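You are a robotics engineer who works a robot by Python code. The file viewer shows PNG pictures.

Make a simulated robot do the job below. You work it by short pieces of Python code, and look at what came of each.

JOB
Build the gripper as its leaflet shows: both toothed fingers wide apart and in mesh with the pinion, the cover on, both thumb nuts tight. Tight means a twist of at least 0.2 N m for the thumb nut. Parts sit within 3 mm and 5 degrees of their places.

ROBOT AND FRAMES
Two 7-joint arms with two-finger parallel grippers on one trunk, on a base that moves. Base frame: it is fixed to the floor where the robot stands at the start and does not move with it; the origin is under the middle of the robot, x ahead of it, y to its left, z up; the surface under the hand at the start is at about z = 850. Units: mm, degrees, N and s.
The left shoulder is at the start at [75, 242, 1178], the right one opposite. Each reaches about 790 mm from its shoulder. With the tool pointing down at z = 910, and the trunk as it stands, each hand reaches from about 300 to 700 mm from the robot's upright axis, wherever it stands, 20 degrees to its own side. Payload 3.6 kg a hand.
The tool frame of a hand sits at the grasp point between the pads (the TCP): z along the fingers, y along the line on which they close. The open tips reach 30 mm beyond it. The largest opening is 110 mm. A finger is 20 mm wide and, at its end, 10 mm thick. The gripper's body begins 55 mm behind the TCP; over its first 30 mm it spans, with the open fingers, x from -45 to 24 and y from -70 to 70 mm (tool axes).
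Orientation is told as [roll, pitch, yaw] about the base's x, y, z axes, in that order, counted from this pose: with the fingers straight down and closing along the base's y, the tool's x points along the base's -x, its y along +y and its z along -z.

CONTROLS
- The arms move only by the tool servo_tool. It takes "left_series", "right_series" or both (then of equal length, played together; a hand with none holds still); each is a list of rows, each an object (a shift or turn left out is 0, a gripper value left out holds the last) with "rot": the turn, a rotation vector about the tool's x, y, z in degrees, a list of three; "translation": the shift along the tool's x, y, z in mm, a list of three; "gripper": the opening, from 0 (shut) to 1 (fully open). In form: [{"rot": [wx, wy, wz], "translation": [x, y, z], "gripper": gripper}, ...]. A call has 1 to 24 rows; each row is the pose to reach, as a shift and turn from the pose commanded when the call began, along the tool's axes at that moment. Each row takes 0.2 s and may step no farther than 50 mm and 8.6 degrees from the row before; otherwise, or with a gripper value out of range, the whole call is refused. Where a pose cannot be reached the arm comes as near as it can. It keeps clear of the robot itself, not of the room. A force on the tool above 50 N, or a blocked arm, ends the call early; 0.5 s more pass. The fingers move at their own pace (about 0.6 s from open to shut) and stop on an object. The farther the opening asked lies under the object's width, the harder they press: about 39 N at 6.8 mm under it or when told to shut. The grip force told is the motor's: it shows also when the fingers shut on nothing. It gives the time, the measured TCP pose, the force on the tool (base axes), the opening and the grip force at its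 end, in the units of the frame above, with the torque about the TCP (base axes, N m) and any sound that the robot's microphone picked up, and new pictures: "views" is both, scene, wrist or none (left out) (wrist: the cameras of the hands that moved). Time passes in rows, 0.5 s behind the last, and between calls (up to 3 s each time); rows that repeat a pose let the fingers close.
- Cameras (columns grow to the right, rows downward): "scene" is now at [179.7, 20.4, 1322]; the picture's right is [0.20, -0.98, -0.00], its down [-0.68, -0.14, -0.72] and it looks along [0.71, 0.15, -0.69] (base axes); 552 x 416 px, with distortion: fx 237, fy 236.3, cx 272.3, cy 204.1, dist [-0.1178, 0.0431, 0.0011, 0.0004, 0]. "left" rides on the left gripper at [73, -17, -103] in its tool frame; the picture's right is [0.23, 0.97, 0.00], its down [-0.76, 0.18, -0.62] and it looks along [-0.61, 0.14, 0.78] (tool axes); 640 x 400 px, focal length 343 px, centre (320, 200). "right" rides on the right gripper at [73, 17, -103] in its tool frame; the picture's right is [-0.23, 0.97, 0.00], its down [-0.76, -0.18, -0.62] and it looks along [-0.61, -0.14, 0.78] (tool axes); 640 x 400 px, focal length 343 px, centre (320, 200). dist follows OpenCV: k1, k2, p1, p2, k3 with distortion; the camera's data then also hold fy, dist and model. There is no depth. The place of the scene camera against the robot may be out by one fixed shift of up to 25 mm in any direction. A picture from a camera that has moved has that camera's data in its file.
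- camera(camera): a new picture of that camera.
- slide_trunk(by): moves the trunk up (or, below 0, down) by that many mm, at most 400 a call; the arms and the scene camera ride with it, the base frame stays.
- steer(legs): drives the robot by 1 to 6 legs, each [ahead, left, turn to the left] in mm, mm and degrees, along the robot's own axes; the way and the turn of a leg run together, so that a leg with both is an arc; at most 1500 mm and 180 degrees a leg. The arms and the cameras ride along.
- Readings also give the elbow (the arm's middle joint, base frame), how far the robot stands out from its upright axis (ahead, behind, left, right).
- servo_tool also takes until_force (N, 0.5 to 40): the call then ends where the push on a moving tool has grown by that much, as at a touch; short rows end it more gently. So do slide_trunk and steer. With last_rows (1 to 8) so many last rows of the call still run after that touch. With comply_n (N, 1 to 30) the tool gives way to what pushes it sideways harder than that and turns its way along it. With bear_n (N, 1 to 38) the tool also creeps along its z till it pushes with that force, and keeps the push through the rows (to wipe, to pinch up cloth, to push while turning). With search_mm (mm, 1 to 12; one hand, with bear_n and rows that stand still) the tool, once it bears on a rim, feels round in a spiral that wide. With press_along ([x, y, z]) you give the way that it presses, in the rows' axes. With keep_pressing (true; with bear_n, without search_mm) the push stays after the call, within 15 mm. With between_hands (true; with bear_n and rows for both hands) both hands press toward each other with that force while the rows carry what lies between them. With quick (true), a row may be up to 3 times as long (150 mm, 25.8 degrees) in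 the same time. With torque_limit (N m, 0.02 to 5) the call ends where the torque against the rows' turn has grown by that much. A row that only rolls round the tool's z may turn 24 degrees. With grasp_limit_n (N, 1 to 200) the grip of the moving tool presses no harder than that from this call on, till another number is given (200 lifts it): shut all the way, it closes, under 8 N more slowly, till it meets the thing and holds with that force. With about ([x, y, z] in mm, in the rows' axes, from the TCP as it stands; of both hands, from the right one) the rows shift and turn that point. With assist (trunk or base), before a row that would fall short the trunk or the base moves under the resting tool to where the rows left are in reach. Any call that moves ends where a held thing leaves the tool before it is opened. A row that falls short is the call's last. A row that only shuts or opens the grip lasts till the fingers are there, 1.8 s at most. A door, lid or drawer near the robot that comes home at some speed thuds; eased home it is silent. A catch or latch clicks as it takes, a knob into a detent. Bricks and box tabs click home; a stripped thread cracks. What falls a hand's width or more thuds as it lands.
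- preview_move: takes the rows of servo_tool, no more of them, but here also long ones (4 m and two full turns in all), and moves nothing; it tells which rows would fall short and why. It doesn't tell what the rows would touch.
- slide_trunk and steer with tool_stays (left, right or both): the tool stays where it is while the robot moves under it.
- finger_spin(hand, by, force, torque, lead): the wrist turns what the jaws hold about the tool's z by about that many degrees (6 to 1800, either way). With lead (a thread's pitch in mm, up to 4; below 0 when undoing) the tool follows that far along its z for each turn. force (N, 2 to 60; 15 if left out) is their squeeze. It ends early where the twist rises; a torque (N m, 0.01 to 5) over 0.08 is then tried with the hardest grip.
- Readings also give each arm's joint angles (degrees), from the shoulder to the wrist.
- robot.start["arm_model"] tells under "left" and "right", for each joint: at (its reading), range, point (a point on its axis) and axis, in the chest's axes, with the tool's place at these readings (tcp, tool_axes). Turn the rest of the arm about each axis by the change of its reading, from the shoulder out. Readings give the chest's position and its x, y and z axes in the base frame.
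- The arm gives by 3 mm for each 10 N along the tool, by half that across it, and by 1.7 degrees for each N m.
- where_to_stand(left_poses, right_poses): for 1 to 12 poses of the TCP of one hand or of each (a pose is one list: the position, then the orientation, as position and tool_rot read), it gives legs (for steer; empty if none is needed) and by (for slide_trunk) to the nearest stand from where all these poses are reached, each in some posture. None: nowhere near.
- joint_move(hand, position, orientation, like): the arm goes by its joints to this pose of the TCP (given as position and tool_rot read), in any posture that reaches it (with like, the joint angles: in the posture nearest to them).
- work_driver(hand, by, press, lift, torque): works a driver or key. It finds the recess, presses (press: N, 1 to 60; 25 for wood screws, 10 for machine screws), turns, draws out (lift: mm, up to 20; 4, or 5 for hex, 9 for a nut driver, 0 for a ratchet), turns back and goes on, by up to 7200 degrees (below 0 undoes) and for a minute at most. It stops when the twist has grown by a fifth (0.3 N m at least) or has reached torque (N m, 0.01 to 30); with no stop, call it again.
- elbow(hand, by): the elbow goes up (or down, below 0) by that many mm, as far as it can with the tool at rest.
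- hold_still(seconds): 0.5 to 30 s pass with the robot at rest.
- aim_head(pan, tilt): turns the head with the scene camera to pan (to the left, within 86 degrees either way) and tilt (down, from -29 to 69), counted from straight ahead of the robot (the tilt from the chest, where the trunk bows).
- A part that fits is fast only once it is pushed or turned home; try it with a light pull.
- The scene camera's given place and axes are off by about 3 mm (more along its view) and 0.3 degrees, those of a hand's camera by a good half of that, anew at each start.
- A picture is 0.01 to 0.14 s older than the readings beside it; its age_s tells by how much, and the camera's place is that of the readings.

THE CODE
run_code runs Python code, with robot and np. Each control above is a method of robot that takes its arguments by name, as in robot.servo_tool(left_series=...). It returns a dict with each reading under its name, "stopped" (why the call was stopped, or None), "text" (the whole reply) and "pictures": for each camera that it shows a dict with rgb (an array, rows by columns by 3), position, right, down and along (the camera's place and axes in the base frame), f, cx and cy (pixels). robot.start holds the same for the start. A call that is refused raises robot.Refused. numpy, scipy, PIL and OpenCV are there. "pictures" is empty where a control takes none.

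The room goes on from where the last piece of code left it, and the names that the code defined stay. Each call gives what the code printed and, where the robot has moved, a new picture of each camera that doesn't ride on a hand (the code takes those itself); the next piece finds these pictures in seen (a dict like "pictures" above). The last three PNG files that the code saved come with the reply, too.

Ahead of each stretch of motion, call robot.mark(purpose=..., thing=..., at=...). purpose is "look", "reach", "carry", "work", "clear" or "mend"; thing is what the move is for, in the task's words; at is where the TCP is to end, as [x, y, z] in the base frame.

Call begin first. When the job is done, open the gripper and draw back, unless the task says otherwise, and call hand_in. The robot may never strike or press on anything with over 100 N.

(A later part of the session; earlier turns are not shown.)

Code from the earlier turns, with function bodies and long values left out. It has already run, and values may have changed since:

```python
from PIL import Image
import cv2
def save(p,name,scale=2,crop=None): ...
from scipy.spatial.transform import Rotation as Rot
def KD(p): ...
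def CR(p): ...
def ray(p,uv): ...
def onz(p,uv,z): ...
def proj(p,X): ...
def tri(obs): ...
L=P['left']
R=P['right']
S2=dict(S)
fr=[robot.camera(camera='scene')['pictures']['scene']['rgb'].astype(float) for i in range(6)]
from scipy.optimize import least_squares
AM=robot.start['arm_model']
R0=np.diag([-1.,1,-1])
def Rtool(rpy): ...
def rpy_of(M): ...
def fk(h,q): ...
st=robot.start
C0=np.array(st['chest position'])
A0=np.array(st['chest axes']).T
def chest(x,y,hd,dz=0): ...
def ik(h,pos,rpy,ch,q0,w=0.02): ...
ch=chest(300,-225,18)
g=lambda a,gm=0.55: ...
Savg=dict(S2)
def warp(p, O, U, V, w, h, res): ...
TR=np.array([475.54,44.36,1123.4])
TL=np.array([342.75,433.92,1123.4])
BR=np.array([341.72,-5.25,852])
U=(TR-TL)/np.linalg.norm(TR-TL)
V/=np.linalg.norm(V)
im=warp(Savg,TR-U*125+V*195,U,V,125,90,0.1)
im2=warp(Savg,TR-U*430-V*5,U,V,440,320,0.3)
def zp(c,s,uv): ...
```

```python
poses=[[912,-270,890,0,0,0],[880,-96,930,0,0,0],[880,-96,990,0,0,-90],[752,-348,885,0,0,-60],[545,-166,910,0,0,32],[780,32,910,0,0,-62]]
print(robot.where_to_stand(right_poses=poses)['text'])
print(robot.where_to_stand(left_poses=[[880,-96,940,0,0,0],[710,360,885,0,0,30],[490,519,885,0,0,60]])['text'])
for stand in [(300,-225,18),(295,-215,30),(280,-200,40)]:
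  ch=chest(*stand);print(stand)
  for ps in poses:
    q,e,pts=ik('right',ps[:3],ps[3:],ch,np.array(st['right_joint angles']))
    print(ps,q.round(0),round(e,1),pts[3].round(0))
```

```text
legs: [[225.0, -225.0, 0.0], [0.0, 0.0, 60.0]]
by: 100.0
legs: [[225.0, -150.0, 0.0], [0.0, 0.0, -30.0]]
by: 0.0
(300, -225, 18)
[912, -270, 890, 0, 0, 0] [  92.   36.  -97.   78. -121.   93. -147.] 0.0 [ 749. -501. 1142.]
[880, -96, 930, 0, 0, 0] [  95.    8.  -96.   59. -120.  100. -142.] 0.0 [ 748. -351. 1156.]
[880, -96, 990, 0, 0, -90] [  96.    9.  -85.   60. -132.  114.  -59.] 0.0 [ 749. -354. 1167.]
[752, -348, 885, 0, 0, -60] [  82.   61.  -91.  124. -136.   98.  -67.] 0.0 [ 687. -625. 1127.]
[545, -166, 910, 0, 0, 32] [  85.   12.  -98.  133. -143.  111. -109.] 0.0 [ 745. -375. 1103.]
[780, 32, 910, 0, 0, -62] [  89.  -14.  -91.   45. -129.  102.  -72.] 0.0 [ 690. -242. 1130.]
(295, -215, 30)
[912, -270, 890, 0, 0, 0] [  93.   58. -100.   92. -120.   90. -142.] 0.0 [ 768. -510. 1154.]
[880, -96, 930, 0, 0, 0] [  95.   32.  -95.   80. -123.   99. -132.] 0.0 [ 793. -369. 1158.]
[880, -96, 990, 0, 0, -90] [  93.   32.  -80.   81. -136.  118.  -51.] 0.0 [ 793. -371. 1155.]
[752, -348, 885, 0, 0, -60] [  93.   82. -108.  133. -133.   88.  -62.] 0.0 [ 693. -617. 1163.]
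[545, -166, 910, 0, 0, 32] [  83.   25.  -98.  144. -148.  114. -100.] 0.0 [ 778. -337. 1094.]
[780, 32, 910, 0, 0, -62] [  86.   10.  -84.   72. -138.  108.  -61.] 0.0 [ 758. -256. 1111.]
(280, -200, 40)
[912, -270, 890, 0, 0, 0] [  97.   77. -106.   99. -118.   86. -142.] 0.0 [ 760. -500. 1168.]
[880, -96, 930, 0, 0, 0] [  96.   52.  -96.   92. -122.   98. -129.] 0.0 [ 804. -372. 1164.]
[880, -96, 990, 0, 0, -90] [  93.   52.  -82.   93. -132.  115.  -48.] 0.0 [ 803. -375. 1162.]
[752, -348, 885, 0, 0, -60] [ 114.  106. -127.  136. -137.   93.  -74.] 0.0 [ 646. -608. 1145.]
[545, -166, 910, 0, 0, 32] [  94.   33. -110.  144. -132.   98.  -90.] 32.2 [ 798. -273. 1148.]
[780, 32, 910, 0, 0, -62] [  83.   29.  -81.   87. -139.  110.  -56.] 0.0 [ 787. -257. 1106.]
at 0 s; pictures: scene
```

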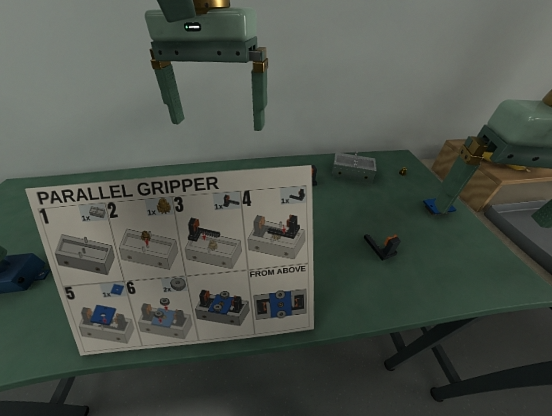

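```python
robot.mark(purpose='reach',thing='pinion',at=[755,-245,1143])
r=robot.aim_head(pan=-8,tilt=50)
Sa=r['pictures']['scene'];save(Sa,'a.png',2)
r=robot.steer(legs=[[238,-275,22]])
print(r['text'])
Sb=r['pictures']['scene']
R1=robot.camera(camera='right')['pictures']['right'];L1=robot.camera(camera='left')['pictures']['left']
save(R1,'b.png',2);save(L1,'c.png',2)
```

```text
time: 5.4
left_position: [656.0, 110.7, 1203.5]
left_tool_rot: [0.0, 0.0, 21.7]
left_wrist_force: [-0.1, 0.1, -0.3]
left_torque: [0.02, 0.01, -0.02]
left_grip_width: 110.2
left_grip_force: 0.1
left_joint angles: [134.3, 35.6, -99.4, 93.5, 162.7, -124.1, 101.5]
left_elbow: [410.8, 256.7, 1333.0]
right_position: [753.6, -247.2, 1143.4]
right_tool_rot: [0.0, 0.2, 21.6]
right_wrist_force: [0.3, 0.1, 1.4]
right_torque: [0.0, -0.01, -0.02]
right_grip_width: 109.9
right_grip_force: 0.0
right_joint angles: [123.7, 45.7, -91.5, 111.1, -110.1, 122.6, -155.4]
right_elbow: [718.4, -531.9, 1279.2]
trunk travel left (down, up): [-295.0, 469.0]
robot x, y, heading: [284.4, -222.1, 21.4]
stands out: [523.0, 312.0, 470.0, 507.0]
chest position: [336.3, -203.6, 1181.9]
chest axes: [[0.919, 0.3635, -0.1528], [-0.3678, 0.9299, -0.0001], [0.142, 0.0563, 0.9883]]
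head pan, tilt: [-8.0, 49.9]
at 5 s; pictures: scene, a.png, b.png, c.png
```

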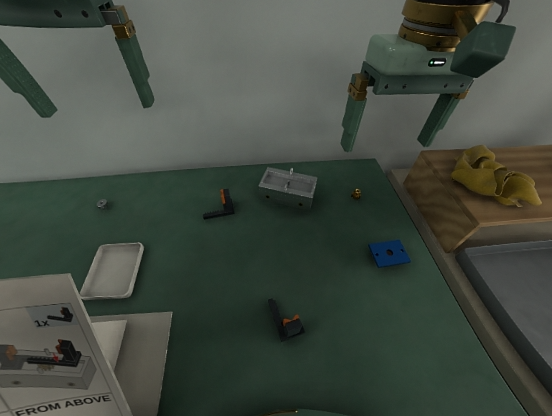

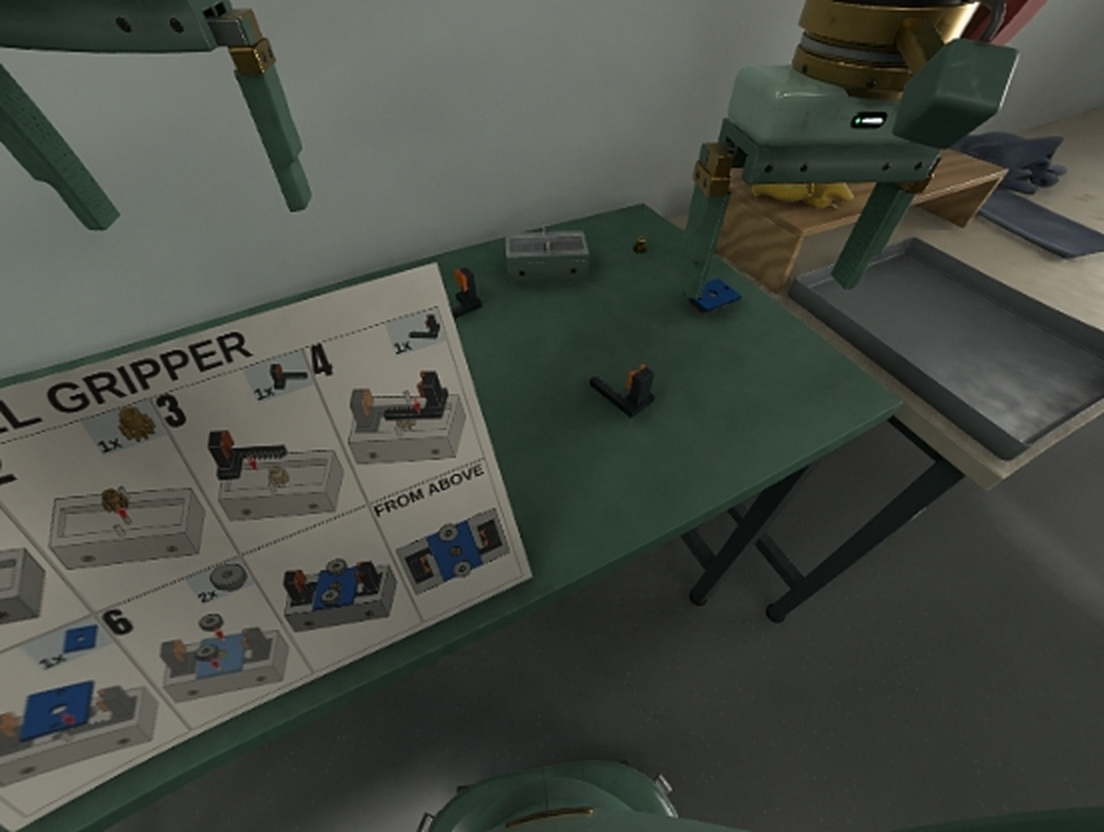

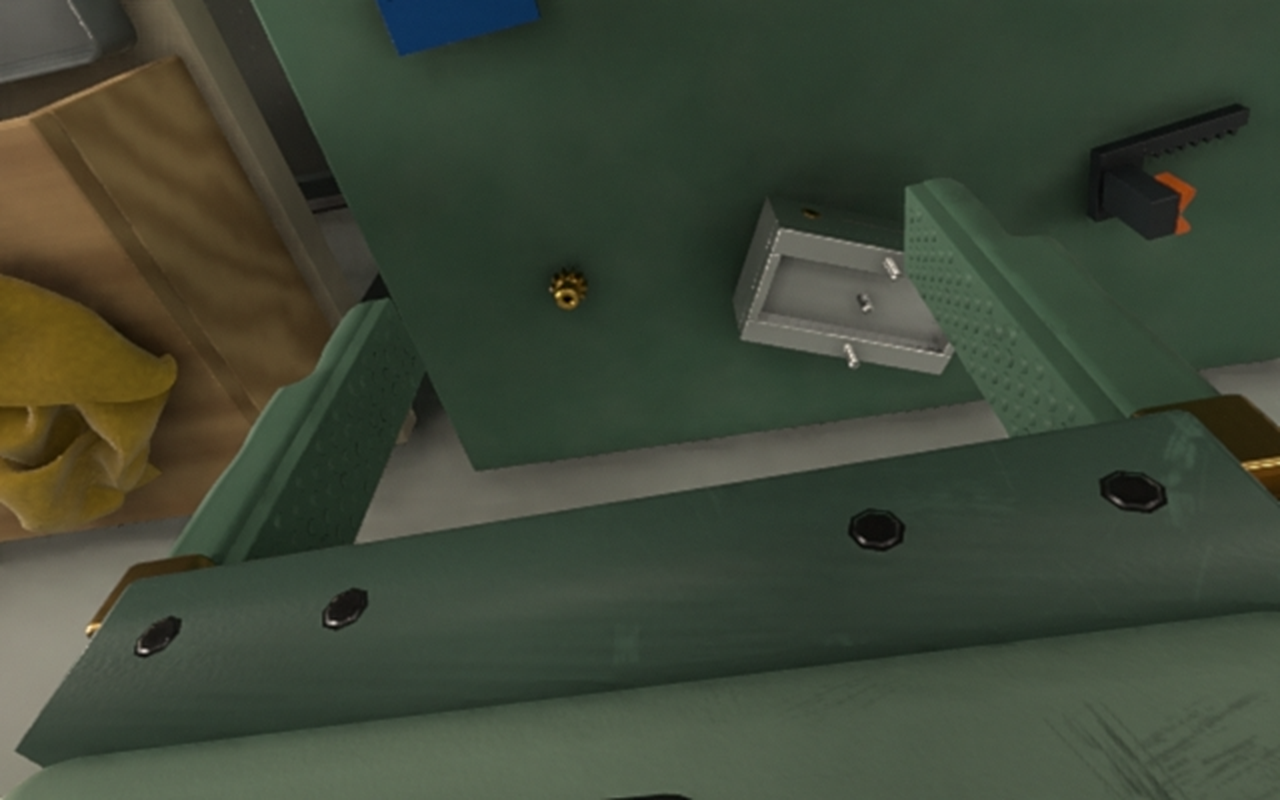

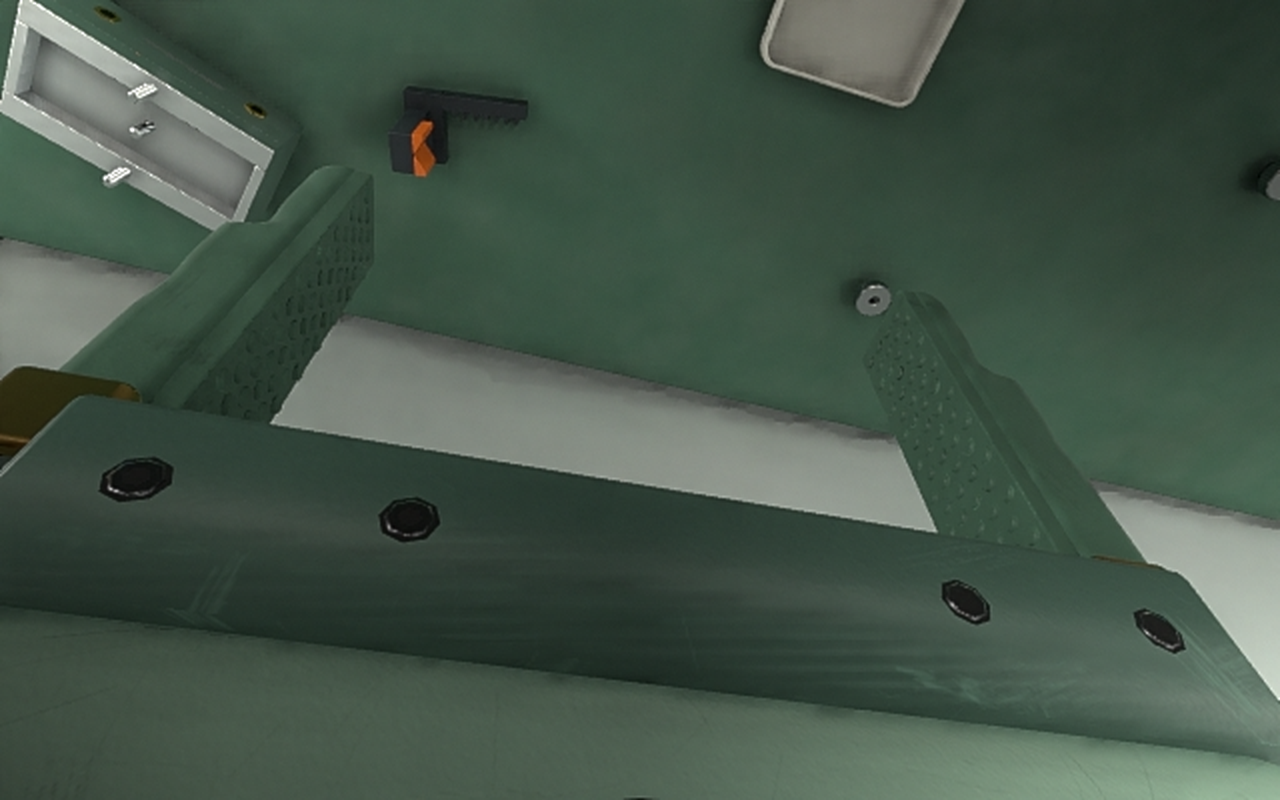

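```python
from PIL import ImageDraw
last=r
def shot(c,n=4):
    ps=[robot.camera(camera=c)['pictures'][c] for i in range(n)]
    p=dict(ps[-1]);p['rgb']=np.mean([q['rgb'] for q in ps],axis=0).round().astype(np.uint8)
    return p
def zoom(p,crop,s,name=None,gm=0.7,segs=None,pts=None,step=10):
    x0,y0,x1,y1=crop
    im=Image.fromarray(g(p['rgb'],gm)).crop(crop).resize((int((x1-x0)*s),int((y1-y0)*s)),Image.BICUBIC)
    d=ImageDraw.Draw(im);T=lambda uv:((uv[0]-x0+.5)*s,(uv[1]-y0+.5)*s)
    for x in range((x0//step+1)*step,x1,step):
        u=T((x,0))[0];d.line([u,0,u,8],fill='yellow');d.text((u+2,8),str(x),fill='yellow')
    for y in range((y0//step+1)*step,y1,step):
        v=T((0,y))[1];d.line([0,v,8,v],fill='yellow');d.text((10,v-5),str(y),fill='yellow')
    for sg in segs or []:
        d.line([T(q) for q in proj(p,sg)],fill=(255,0,255),width=1)
    if pts is not None:
        for q in proj(p,pts):
            u,v=T(q);d.line([u-5,v,u+5,v],fill='red');d.line([u,v-5,u,v+5],fill='red')
    if name: im.save(name)
    return im
R1=shot('right');L1=shot('left')
print(R1['position'],L1['position'])
zoom(R1,(355,90,495,195),9,'a.png',1)
zoom(L1,(0,0,160,120),8,'b.png',1)
zoom(R1,(265,125,305,165),20,'c.png')
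```

```text
[ 680.3 -257.9 1246.1] [ 595.5   69.3 1307.6]
at 5 s; pictures: a.png, b.png, c.png
```

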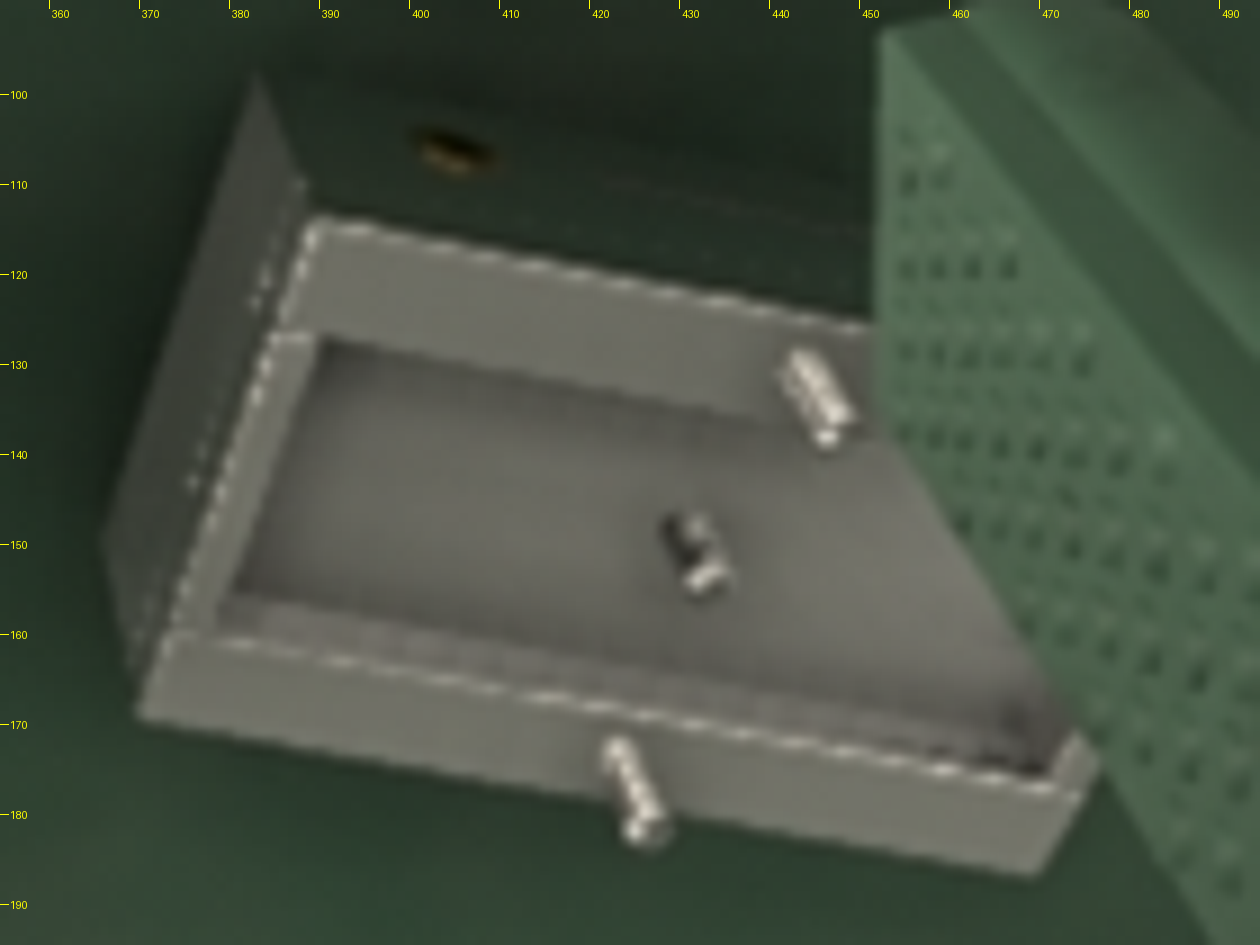

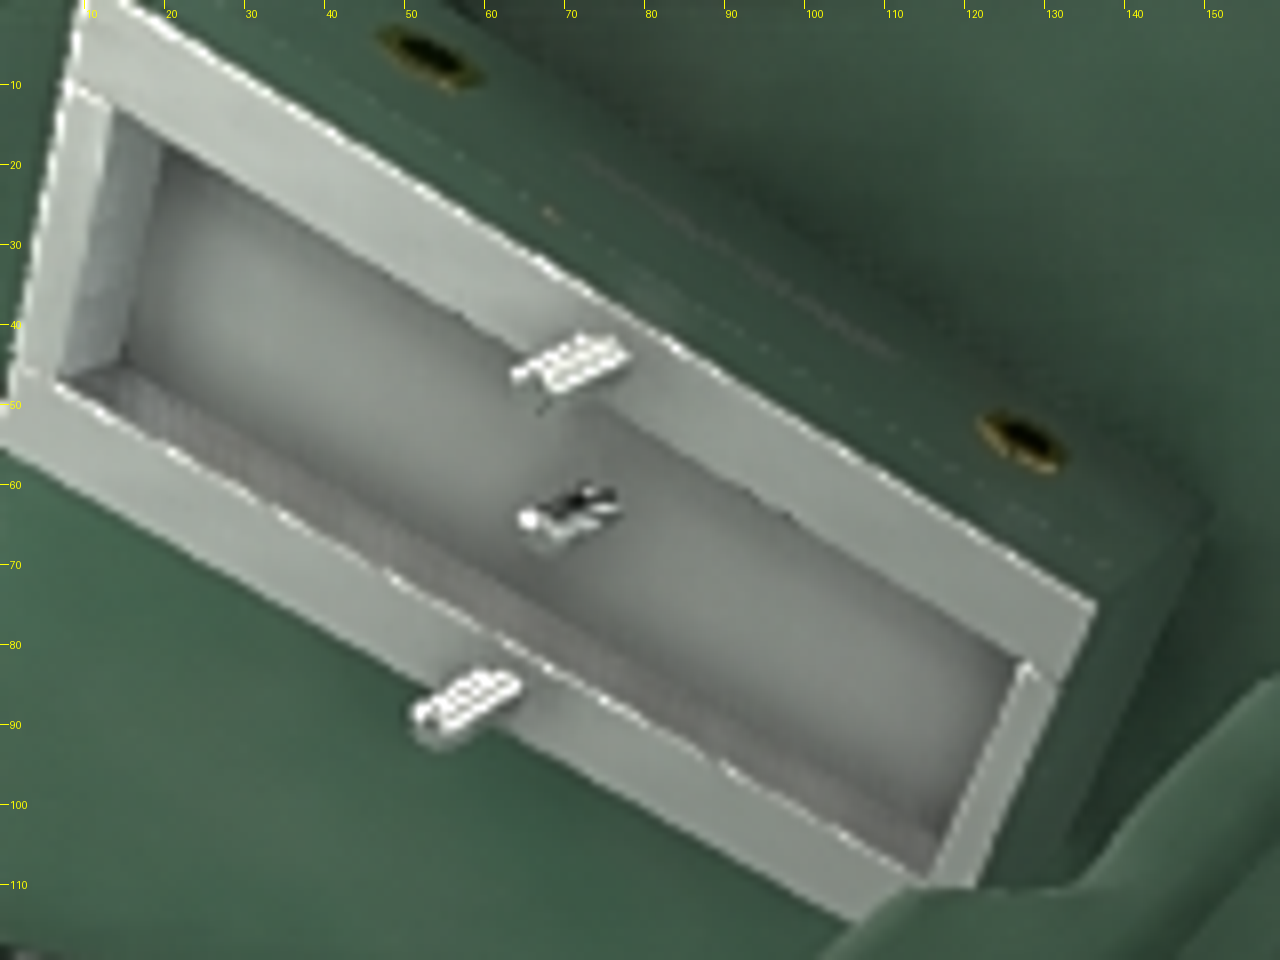

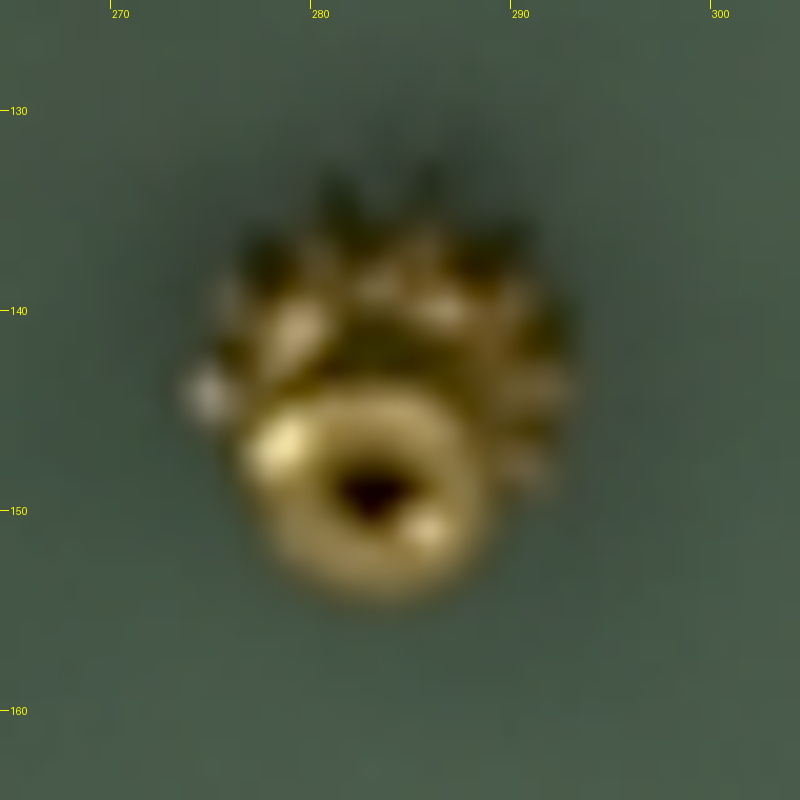

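```python
zr=lambda uv:zp((355,90),9,uv); zl=lambda uv:zp((0,0),8,uv)
for n,a,b in [('pocket near right',(320,335),(114,107)),('pocket far right',(213,638),(56,383)),('pocket far left',(1045,785),(924,880)),('floor far right',(235,592),(124,360)),('far stud top',(648,826),(436,724)),('near stud top',(832,425),(535,383)),('pin top',(708,577),(543,530)),('hole',(455,152),(430,58))]:
    print(n,tri([(R1,zr(a)),(L1,zl(b))]))
print('hole L0',tri([(L,(138.8,210.5)),(L1,zl((1022,440)))]))
for z in [890,892]:
    print([onz(R1,zr(uv),z) for uv in [(310,218),(135,718),(1038,878)]],onz(L1,zl((1098,605)),z))
print('bottom',onz(R1,zr((257,70)),850),onz(R1,zr((100,540)),850))
print('pinion',onz(R1,(283.3,143),858),onz(R1,(283,149.2),872))
print('nut2',tri([(L,(394.8,198.3)),(L1,(436.5,149.3))]))
zoom(R1,(535,40,635,130),12,'a.png',.55)
zoom(L1,(185,30,275,100),12,'b.png',.55)
zoom(shot('scene'),(340,175,430,280),10,'c.png',.7)
```

```text
pocket near right (array([ 838.44, -156.48,  900.58]), [array([ 0. , -0.1]), array([0. , 0.1])])
pocket far right (array([ 881.81, -158.8 ,  901.52]), [array([ 0. , -0.2]), array([-0. ,  0.2])])
pocket far left (array([889.43, -40.27, 899.59]), [array([0. , 0.2]), array([ 0.1, -0.2])])
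floor far right (array([ 878.62, -155.58,  893.79]), [array([ 0. , -0.5]), array([-0.1,  0.5])])
far stud top (array([892.43, -99.91, 917.27]), [array([0. , 0.1]), array([ 0.1, -0.1])])
near stud top (array([834.04, -97.46, 916.23]), [array([-0. ,  0.3]), array([ 0.1, -0.3])])
pin top (array([863.37, -98.48, 902.68]), [array([0. , 0.2]), array([ 0.1, -0.2])])
hole (array([ 824.7 , -137.55,  870.07]), [array([ 0. , -0.4]), array([-0. ,  0.4])])
hole L0 (array([834.39, -56.63, 860.85]), [array([-0.3, -0.2]), array([0.4, 0.4])])
[array([ 828.33, -158.86,  890.  ]), array([ 902.95, -162.78,  890.  ]), array([910.42, -28.59, 890.  ])] [836.35 -32.83 890.  ]
[array([ 827.5 , -159.42,  892.  ]), array([ 901.7 , -163.31,  892.  ]), array([909.12, -29.88, 892.  ])] [835.19 -32.34 892.  ]
bottom [ 825.76 -160.35  850.  ] [ 898.33 -164.55  850.  ]
pinion [ 900.25 -272.55  858.  ] [ 901.08 -271.68  872.  ]
nut2 (array([709.3 , 358.75, 862.47]), [array([-0.1, -0.1]), array([0.1, 0.2])])
at 5 s; pictures: a.png, b.png, c.png
```

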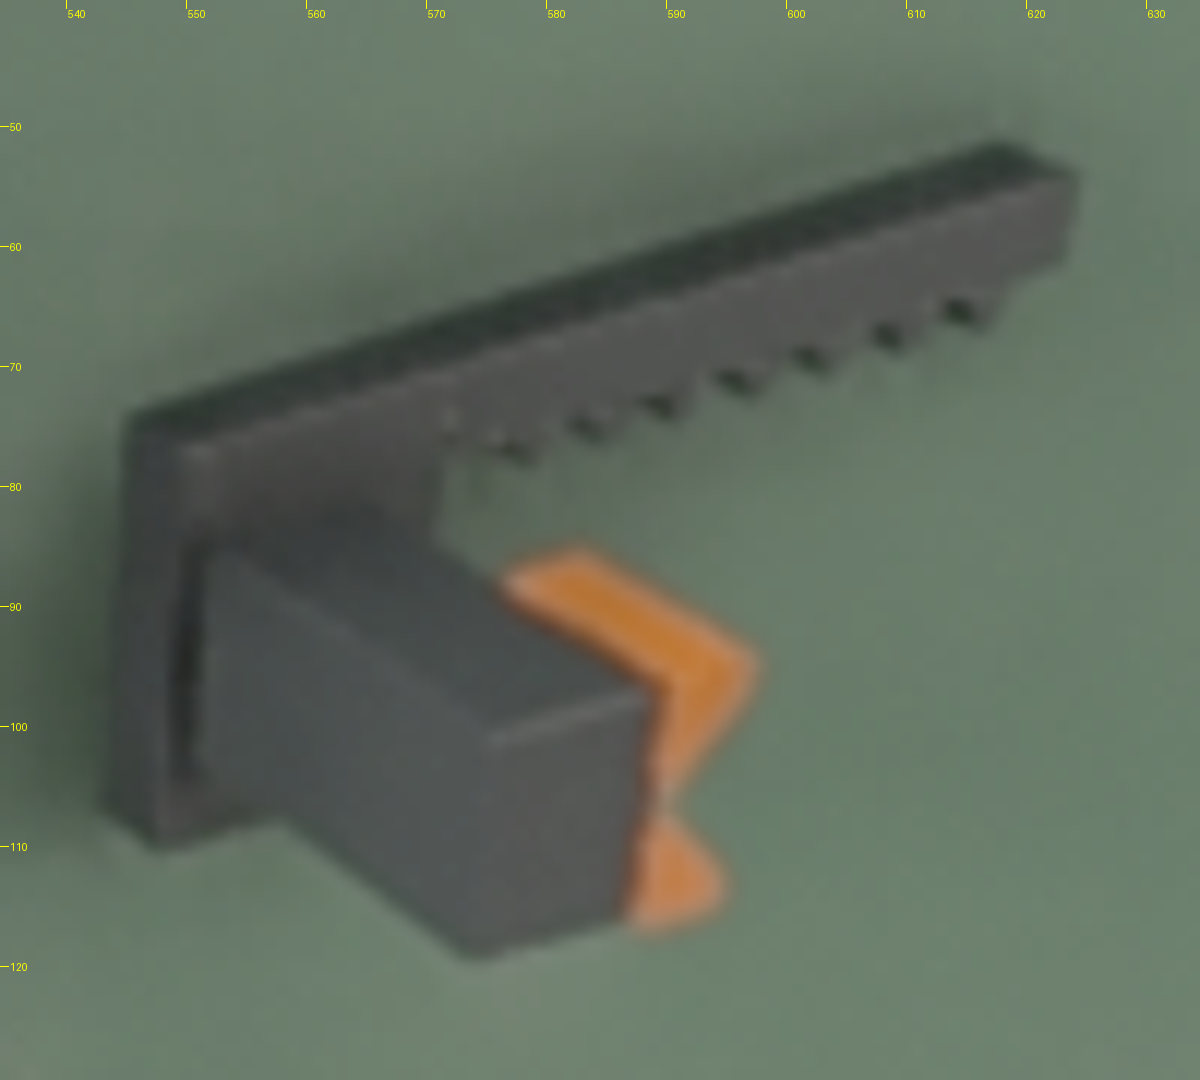

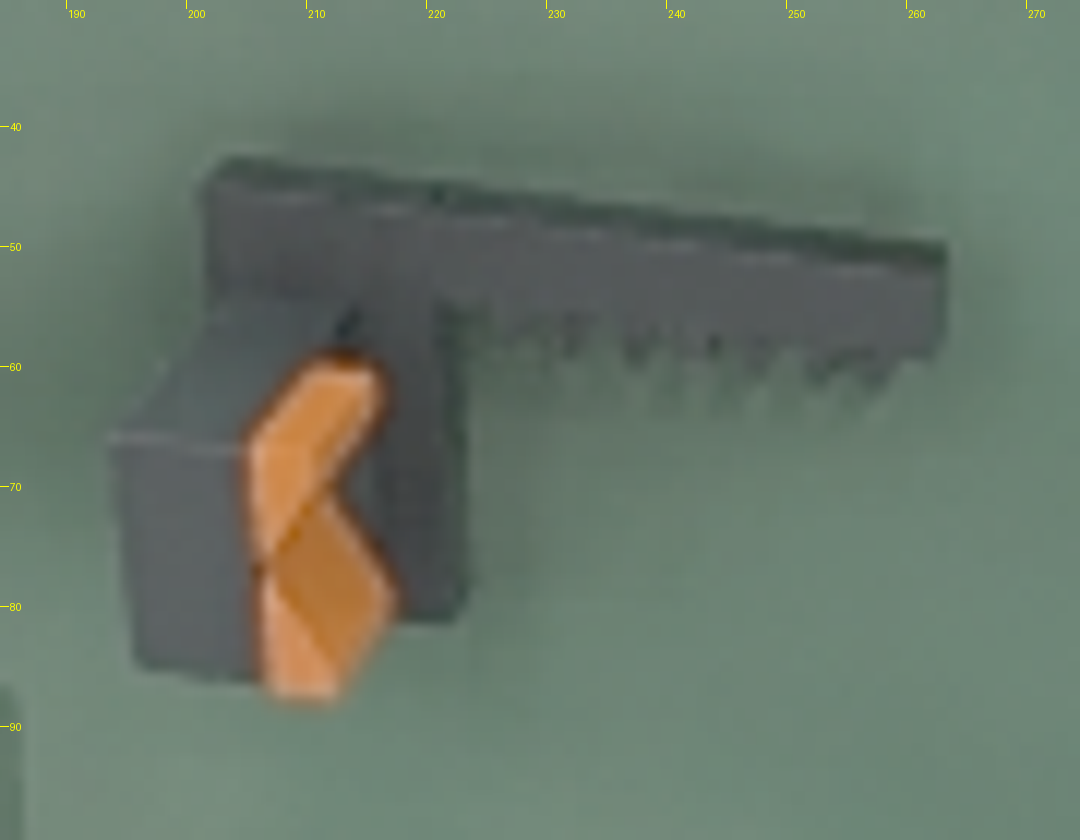

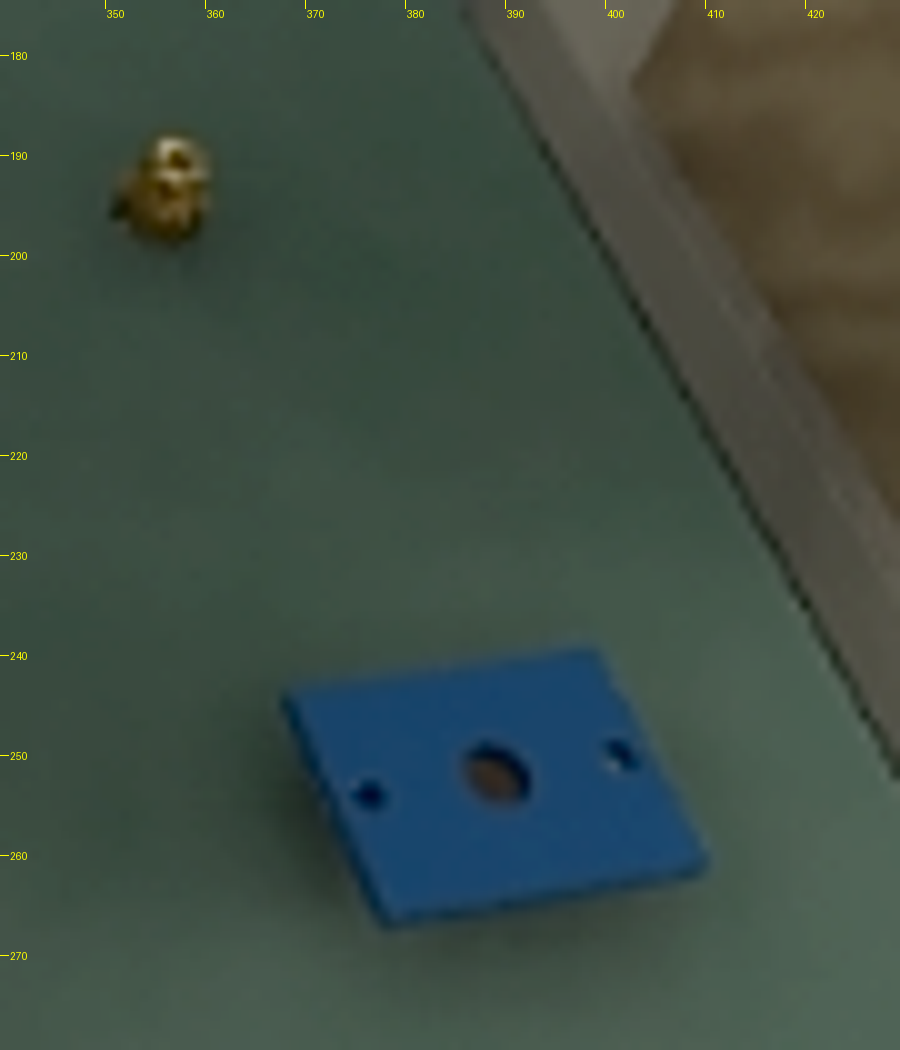

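```python
zr=lambda uv:zp((535,40),12,uv); zl=lambda uv:zp((185,30),12,uv)
Bp={}
for n,a,b in [('foot back left top',(190,450),(200,190)),('tip back top',(1080,175),(947,268)),('tip back bottom',(1003,140),(947,243)),('tip root top',(1068,260),(942,358)),('post back left',(490,740),(108,437)),('post back right',(470,962),(135,668)),('post front left',(655,690),(245,450)),('post front right',(625,920),(260,682)),('pad left',(762,655),(320,455)),('pad right',(728,905),(338,703)),('foot back left bottom',(122,415),(230,155))]:
    Bp[n],e=tri([(R1,zr(a)),(L1,zl(b))]);print(n,Bp[n],e)
o=Bp['foot back left top'];ex=Bp['tip back top']-o;ex[2]=0;ex/=np.linalg.norm(ex);ey=np.cross([0,0,1],ex)
print('dir',np.degrees(np.arctan2(ex[1],ex[0])))
for n in Bp: print(n,np.array([(Bp[n]-o)@ex,(Bp[n]-o)@ey,Bp[n][2]]))
ims=[warp(p,o-ex*5+ey*8,ex,-ey,90,32,0.08) for p in (R1,L1,L)]
oa=onz(L,zp((0,0),10,(350,85)),858);ea=onz(L,zp((0,0),10,(670,500)),858)-oa;ea/=np.linalg.norm(ea);eb=np.cross([0,0,1],ea)
ims[2]=warp(L,oa-ea*29+eb*8,ea,-eb,90,32,0.08)
save(g(np.vstack(ims),.55),'a.png',1)
```

```text
foot back left top [771.01  14.41 862.44] [array([ 0., -0.]), array([0., 0.])]
tip back top [736.15  80.78 859.96] [array([ 0.3, -1. ]), array([-0.3,  0.8])]
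tip back bottom [736.2   79.7  851.13] [array([ 0.2, -0.5]), array([-0.1,  0.4])]
tip root top [743.51  84.56 860.54] [array([ 0.1, -0.4]), array([-0.1,  0.3])]
post back left [779.19  21.46 907.56] [array([ 0.1, -0.2]), array([-0. ,  0.2])]
post back right [798.41  32.04 907.74] [array([0., 0.]), array([ 0., -0.])]
post front left [773.01  32.62 907.53] [array([ 0.1, -0.3]), array([-0.1,  0.2])]
post front right [792.55  42.7  908.18] [array([ 0., -0.]), array([0., 0.])]
pad left [768.75  38.72 908.63] [array([ 0. , -0.1]), array([-0. ,  0.1])]
pad right [789.65  49.89 909.12] [array([0., 0.]), array([ 0., -0.])]
foot back left bottom [771.15  14.26 850.75] [array([ 0.1, -0.5]), array([-0.1,  0.4])]
dir 117.70962911413483
foot back left top [  0.     0.   862.44]
tip back top [ 74.97  -0.   859.96]
tip back bottom [ 73.99   0.46 851.13]
tip root top [ 74.9   -8.27 860.54]
post back left [  2.44 -10.52 907.56]
post back right [  2.87 -32.46 907.74]
post front left [ 15.19 -10.24 907.53]
post front right [ 15.03 -32.23 908.18]
pad left [ 22.58  -9.3  908.63]
pad right [ 22.75 -33.   909.12]
foot back left bottom [ -0.2   -0.05 850.75]
at 5 s; pictures: a.png
```

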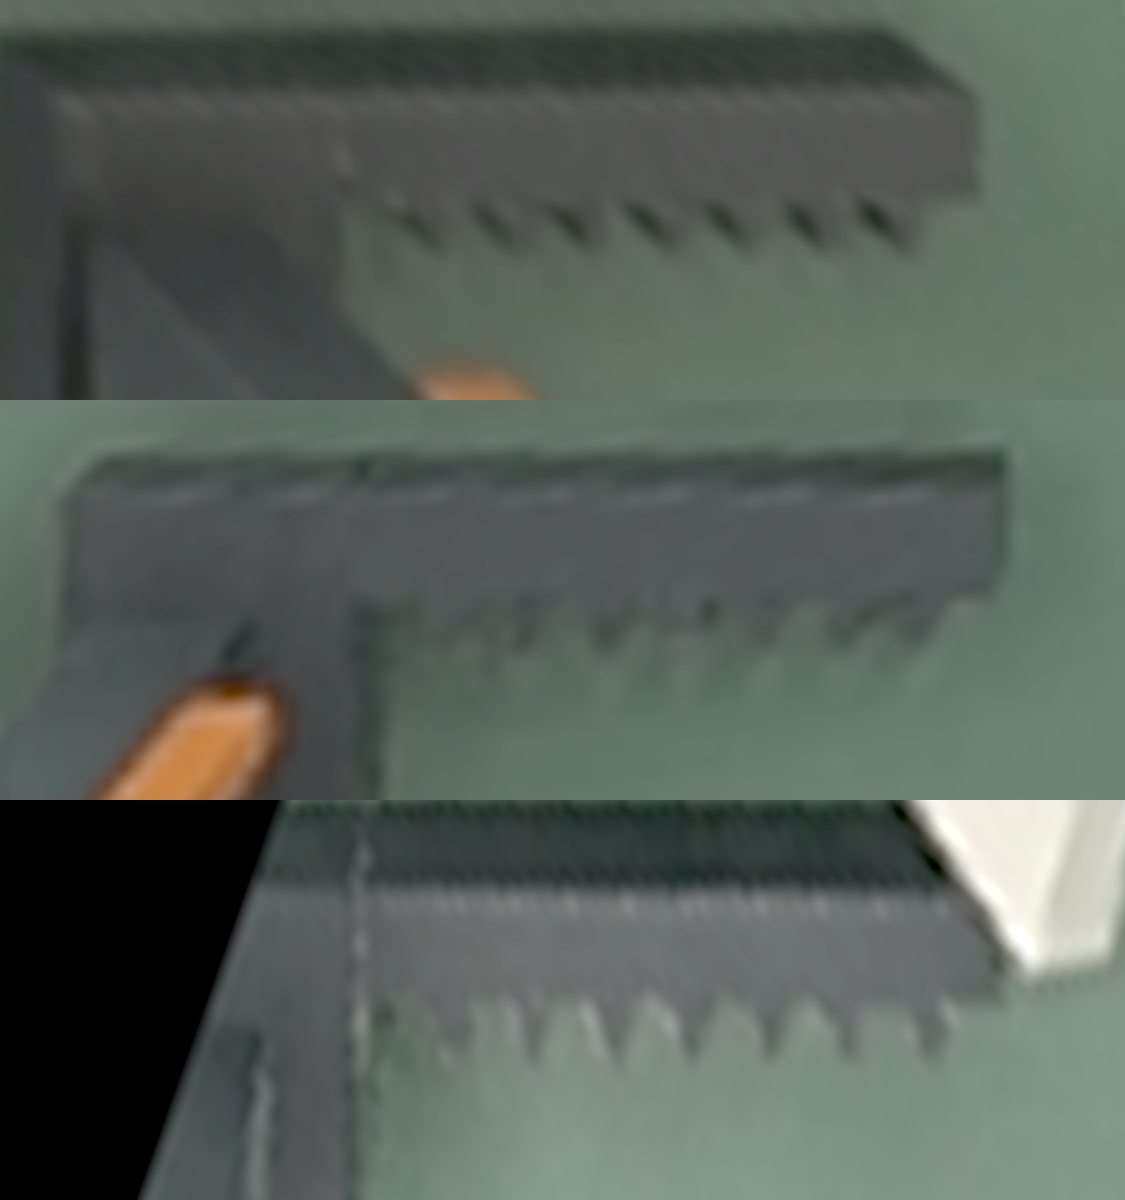

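```python
from scipy.spatial.transform import Slerp
CMD={h:(np.array(last[h+'_position'],float),Rtool(last[h+'_tool_rot'])) for h in ['left','right']}
def sync(h): CMD[h]=(np.array(last[h+'_position'],float),Rtool(last[h+'_tool_rot']))
def brief(r,h):
    print('t',r['time'],'stop:',r['stopped'],'pos',r[h+'_position'],'rot',r[h+'_tool_rot'],'F',r[h+'_wrist_force'],'T',r[h+'_torque'],'w',r[h+'_grip_width'],'gf',r[h+'_grip_force'],'q',r[h+'_joint angles'],'elb',r[h+'_elbow'])
    known=('time','left_','right_','trunk travel','robot x','stands out','chest','head pan')
    for l in r['text'].split('\n'):
        if not l.startswith(known) or 'mean' in l: print('  >',l)
def rowto(h,p,M,grip=None):
    p0,M0=CMD[h]
    d={'translation':[float(v) for v in M0.T@(np.array(p)-p0)],'rot':[float(v) for v in np.degrees(Rot.from_matrix(M0.T@M).as_rotvec())]}
    if grip is not None: d['gripper']=float(np.clip(grip/110,0,1))
    return d
def plan(h,wps,v=40,w=7.5,smooth=0.12,nmin=2):
    # wps: list of (pos, rpy); a rounded path with eased ends; yaw taken as given (unwrapped from the present)
    p0,M0=CMD[h];Q=[np.r_[p0,rpy_of(M0)]]
    for p,a in wps:
        a=np.array([0,0,a],float) if np.isscalar(a) else np.array(a,float)
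        a[2]=Q[-1][5]+(a[2]-Q[-1][5]+180)%360-180
        Q.append(np.r_[p,a])
    Q=np.array(Q);d=np.diff(Q,axis=0)
    c=np.maximum(np.maximum(np.linalg.norm(d[:,:3],axis=1)/v,np.linalg.norm(d[:,3:],axis=1)/w),1e-6);s=np.r_[0,np.cumsum(c)]
    n=max(nmin,int(np.ceil(s[-1]+1.2)))
    wt=np.ones(n);wt[0]=.5;wt[-1]=.3
    t=np.cumsum(wt)/wt.sum()*s[-1]
    f=lambda x:np.array([np.interp(x,s,Q[:,k]) for k in range(6)])
    out=[]
    for x in t:
        e=min(0.8,x,s[-1]-x);out.append(np.mean([f(x+e*k) for k in (-1,-.5,0,.5,1)],axis=0))
    return out
def go(h,wps,grip=None,v=40,w=7.5,dry=False,gfrom=0,nmin=2,**kw):
    global last
    pl=plan(h,wps,v,w,nmin=nmin)
    for k in range(0,len(pl),24):
        part=pl[k:k+24]
        rows=[rowto(h,q[:3],Rtool(q[3:]),grip if k+i>=gfrom else None) for i,q in enumerate(part)]
        if dry: print(len(pl),robot.preview_move(**{h+'_series':rows})['text']);return
        last=robot.servo_tool(**{h+'_series':rows},**kw)
        CMD[h]=(part[-1][:3].copy(),Rtool(part[-1][3:]))
        if last['stopped']: sync(h);break
    brief(last,h);return last
def grip(h,wd,n=1,**kw):
    global last
    last=robot.servo_tool(**{h+'_series':[{'gripper':wd/110}]*n},**kw);brief(last,h);return last
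def cam(h):
    p=shot(h);p['tcp']=np.array(last[h+'_position']);p['M']=Rtool(last[h+'_tool_rot']);p['cmd']=CMD[h];p['w']=last[h+'_grip_width']
    return p
R1.update(tcp=np.array(last['right_position']),M=Rtool(last['right_tool_rot']))
wp=[([899,-272,945],0)]
go('right',wp,dry=True)
robot.mark(purpose='reach',thing='pinion',at=[900,-272,891])
go('right',wp,grip=40)
R2=cam('right');save(R2,'a.png',2)
print(R2['position'],R2['M'].T@(R2['position']-R2['tcp']))
u=proj(R2,[900,-272,860])[0].astype(int);print(u)
zoom(R2,(u[0]-40,u[1]-35,u[0]+40,u[1]+45),12,'b.png')
```

```text
8 every row is in reach
t 8.1 stop: None pos [899.5, -271.4, 944.6] rot [-0.3, 0.0, 0.2] F [0.1, -0.3, -0.3] T [0.0, -0.04, -0.02] w 40.2 gf 0.1 q [99.0, 43.7, -98.2, 85.0, -119.4, 98.6, -147.5] elb [744.5, -512.6, 1177.1]
  > right joints allow a turn about the tool's z of: [340.0, -30.0]
[ 827.8 -254.9 1047.1] [  71.64   16.21 -102.59]
[320  94]
at 8 s; pictures: scene, a.png, b.png
```

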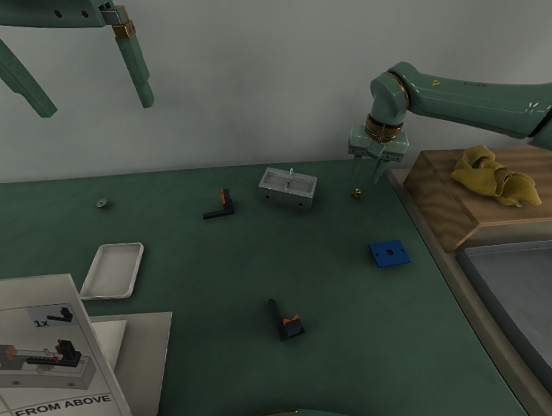

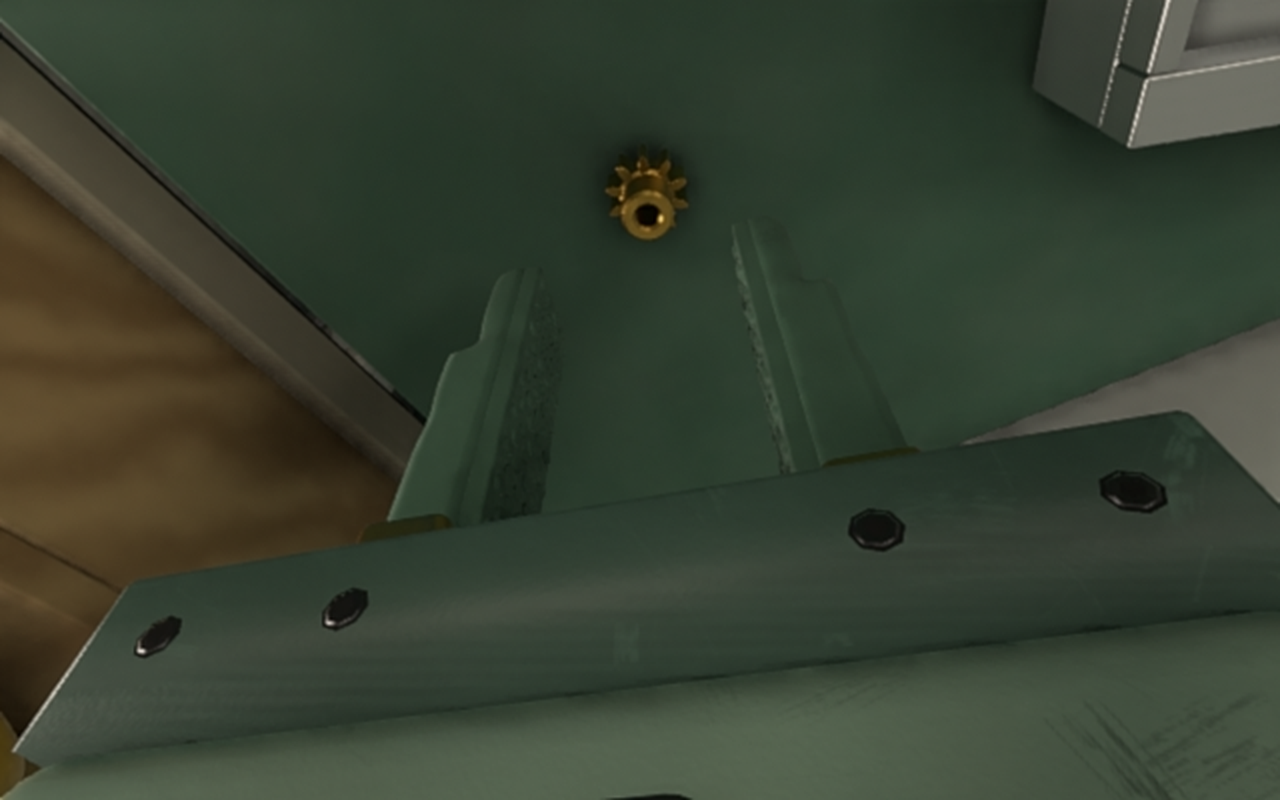

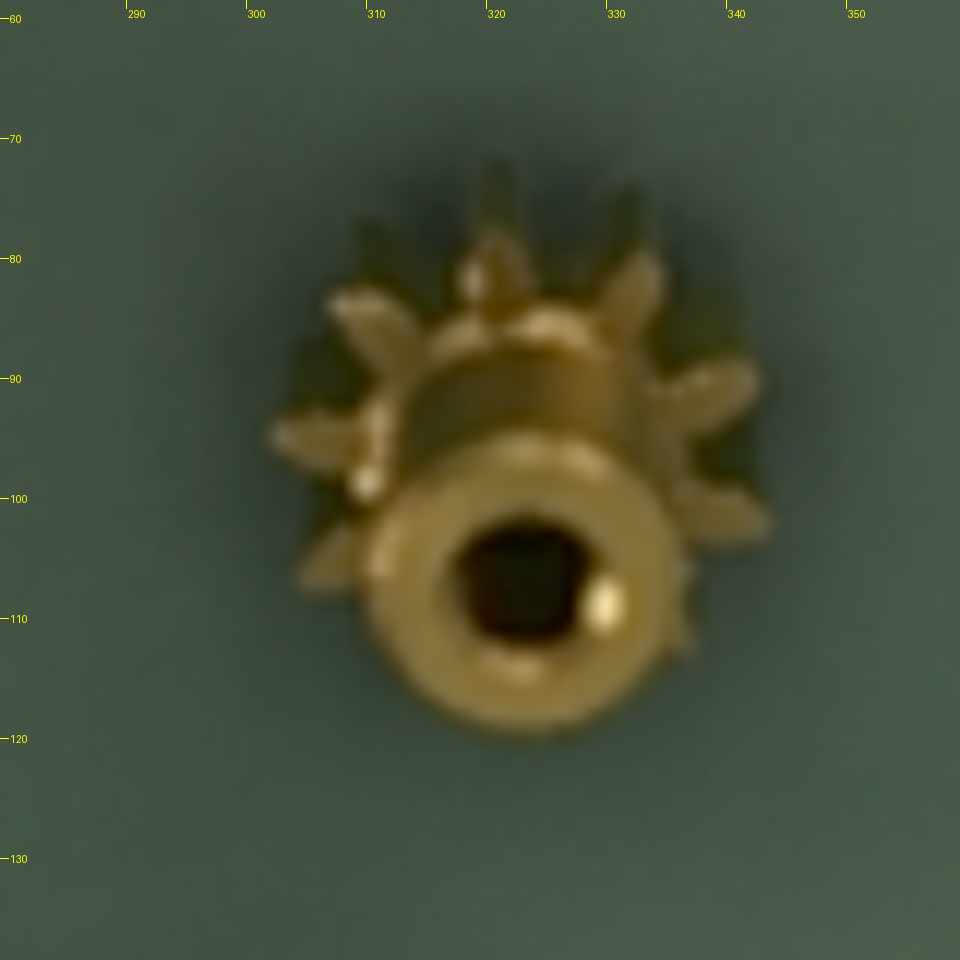

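```python
z2=lambda uv:zp((280,59),12,uv)
tips=[(298,580),(268,436),(327,302),(494,226),(655,252),(760,375),(772,523),(692,655)]
def fitteeth(p,uvs,z,ks=None):
    X=np.array([onz(p,u,z)[:2] for u in uvs]);ks=np.arange(len(X)) if ks is None else np.array(ks)
    best=None
    for sg in (1,-1):
        a0=np.arctan2(*(X[0]-X.mean(0))[::-1])
        s=least_squares(lambda v:(X-v[:2]-v[2]*np.c_[np.cos(v[3]+sg*ks*np.pi/5),np.sin(v[3]+sg*ks*np.pi/5)]).ravel(),np.r_[X.mean(0),12,a0])
        if best is None or s.cost<best.cost: best=s
    return best.x[:2],best.x[2],(np.degrees(best.x[3])+18)%36-18,np.abs(best.fun).max()
for z in (859,860,861): print(z,fitteeth(R2,[z2(t) for t in tips],z))
for z in (872,874,876,878): print(z,onz(R2,z2((526,585)),z),np.linalg.norm(onz(R2,z2((367,585)),z)-onz(R2,z2((687,585)),z)),onz(R1,(283,149.2),z))
print(tri([(R1,(283,149.2)),(R2,z2((526,585)))]))
def toolcam(p,h='right'):
    q=dict(p);M=p['M']
    for k in('right','down','along'): q[k]=M.T@np.array(p[k])
    q['position']=M.T@(p['position']-p['tcp']);return q
R['tcp']=np.array(st['right_position']);R['M']=Rtool(st['right_tool_rot'])
for p in (R,R1,R2):
    q=toolcam(p);print(q['position'],q['right'].round(4).tolist(),q['along'].round(4).tolist())
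def padsegs(w): return [[[10,s*w/2,-20],[10,s*w/2,30],[-10,s*w/2,30],[-10,s*w/2,-20]] for s in (1,-1)]+[[[10,s*w/2,30],[10,s*(w/2+10),30]] for s in (1,-1)]
a=toolcam(R1);a['position']=np.array([72.7,17,-102.7]);b=dict(a);b['rgb']=R2['rgb']
zoom(a,(140,70,530,280),3.5,'a.png',segs=padsegs(110))
zoom(b,(200,90,440,260),5.5,'b.png',segs=padsegs(40))
```

```text
859 (array([ 902.78, -270.99]), np.float64(12.147366945398316), np.float64(-5.411589340850668), np.float64(0.7040339494198866))
860 (array([ 902.38, -270.91]), np.float64(12.082787640976484), np.float64(-5.411589335718261), np.float64(0.7002910788580312))
861 (array([ 901.98, -270.82]), np.float64(12.018208337582639), np.float64(-5.41158933858938), np.float64(0.6965482087767612))
872 [ 902.36 -270.79  872.  ] 14.33625961731382 [ 901.08 -271.68  872.  ]
874 [ 901.51 -270.61  874.  ] 14.172510221342206 [ 899.9  -271.61  874.  ]
876 [ 900.66 -270.42  876.  ] 14.008760825370617 [ 898.72 -271.53  876.  ]
878 [ 899.81 -270.24  878.  ] 13.845011429399028 [ 897.54 -271.46  878.  ]
(array([ 906.24, -271.8 ,  863.09]), [array([ 0.2, -0. ]), array([-0.3,  0.2])])
[  73.41   17.37 -101.47] [-0.2254, 0.9742, -0.0012] [-0.6085, -0.1397, 0.7812]
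[  72.45   17.03 -102.45] [-0.2265, 0.974, -0.0003] [-0.6085, -0.1412, 0.7809]
[  71.64   16.21 -102.59] [-0.2291, 0.9734, -0.0025] [-0.6076, -0.1409, 0.7815]
at 8 s; pictures: a.png, b.png
```

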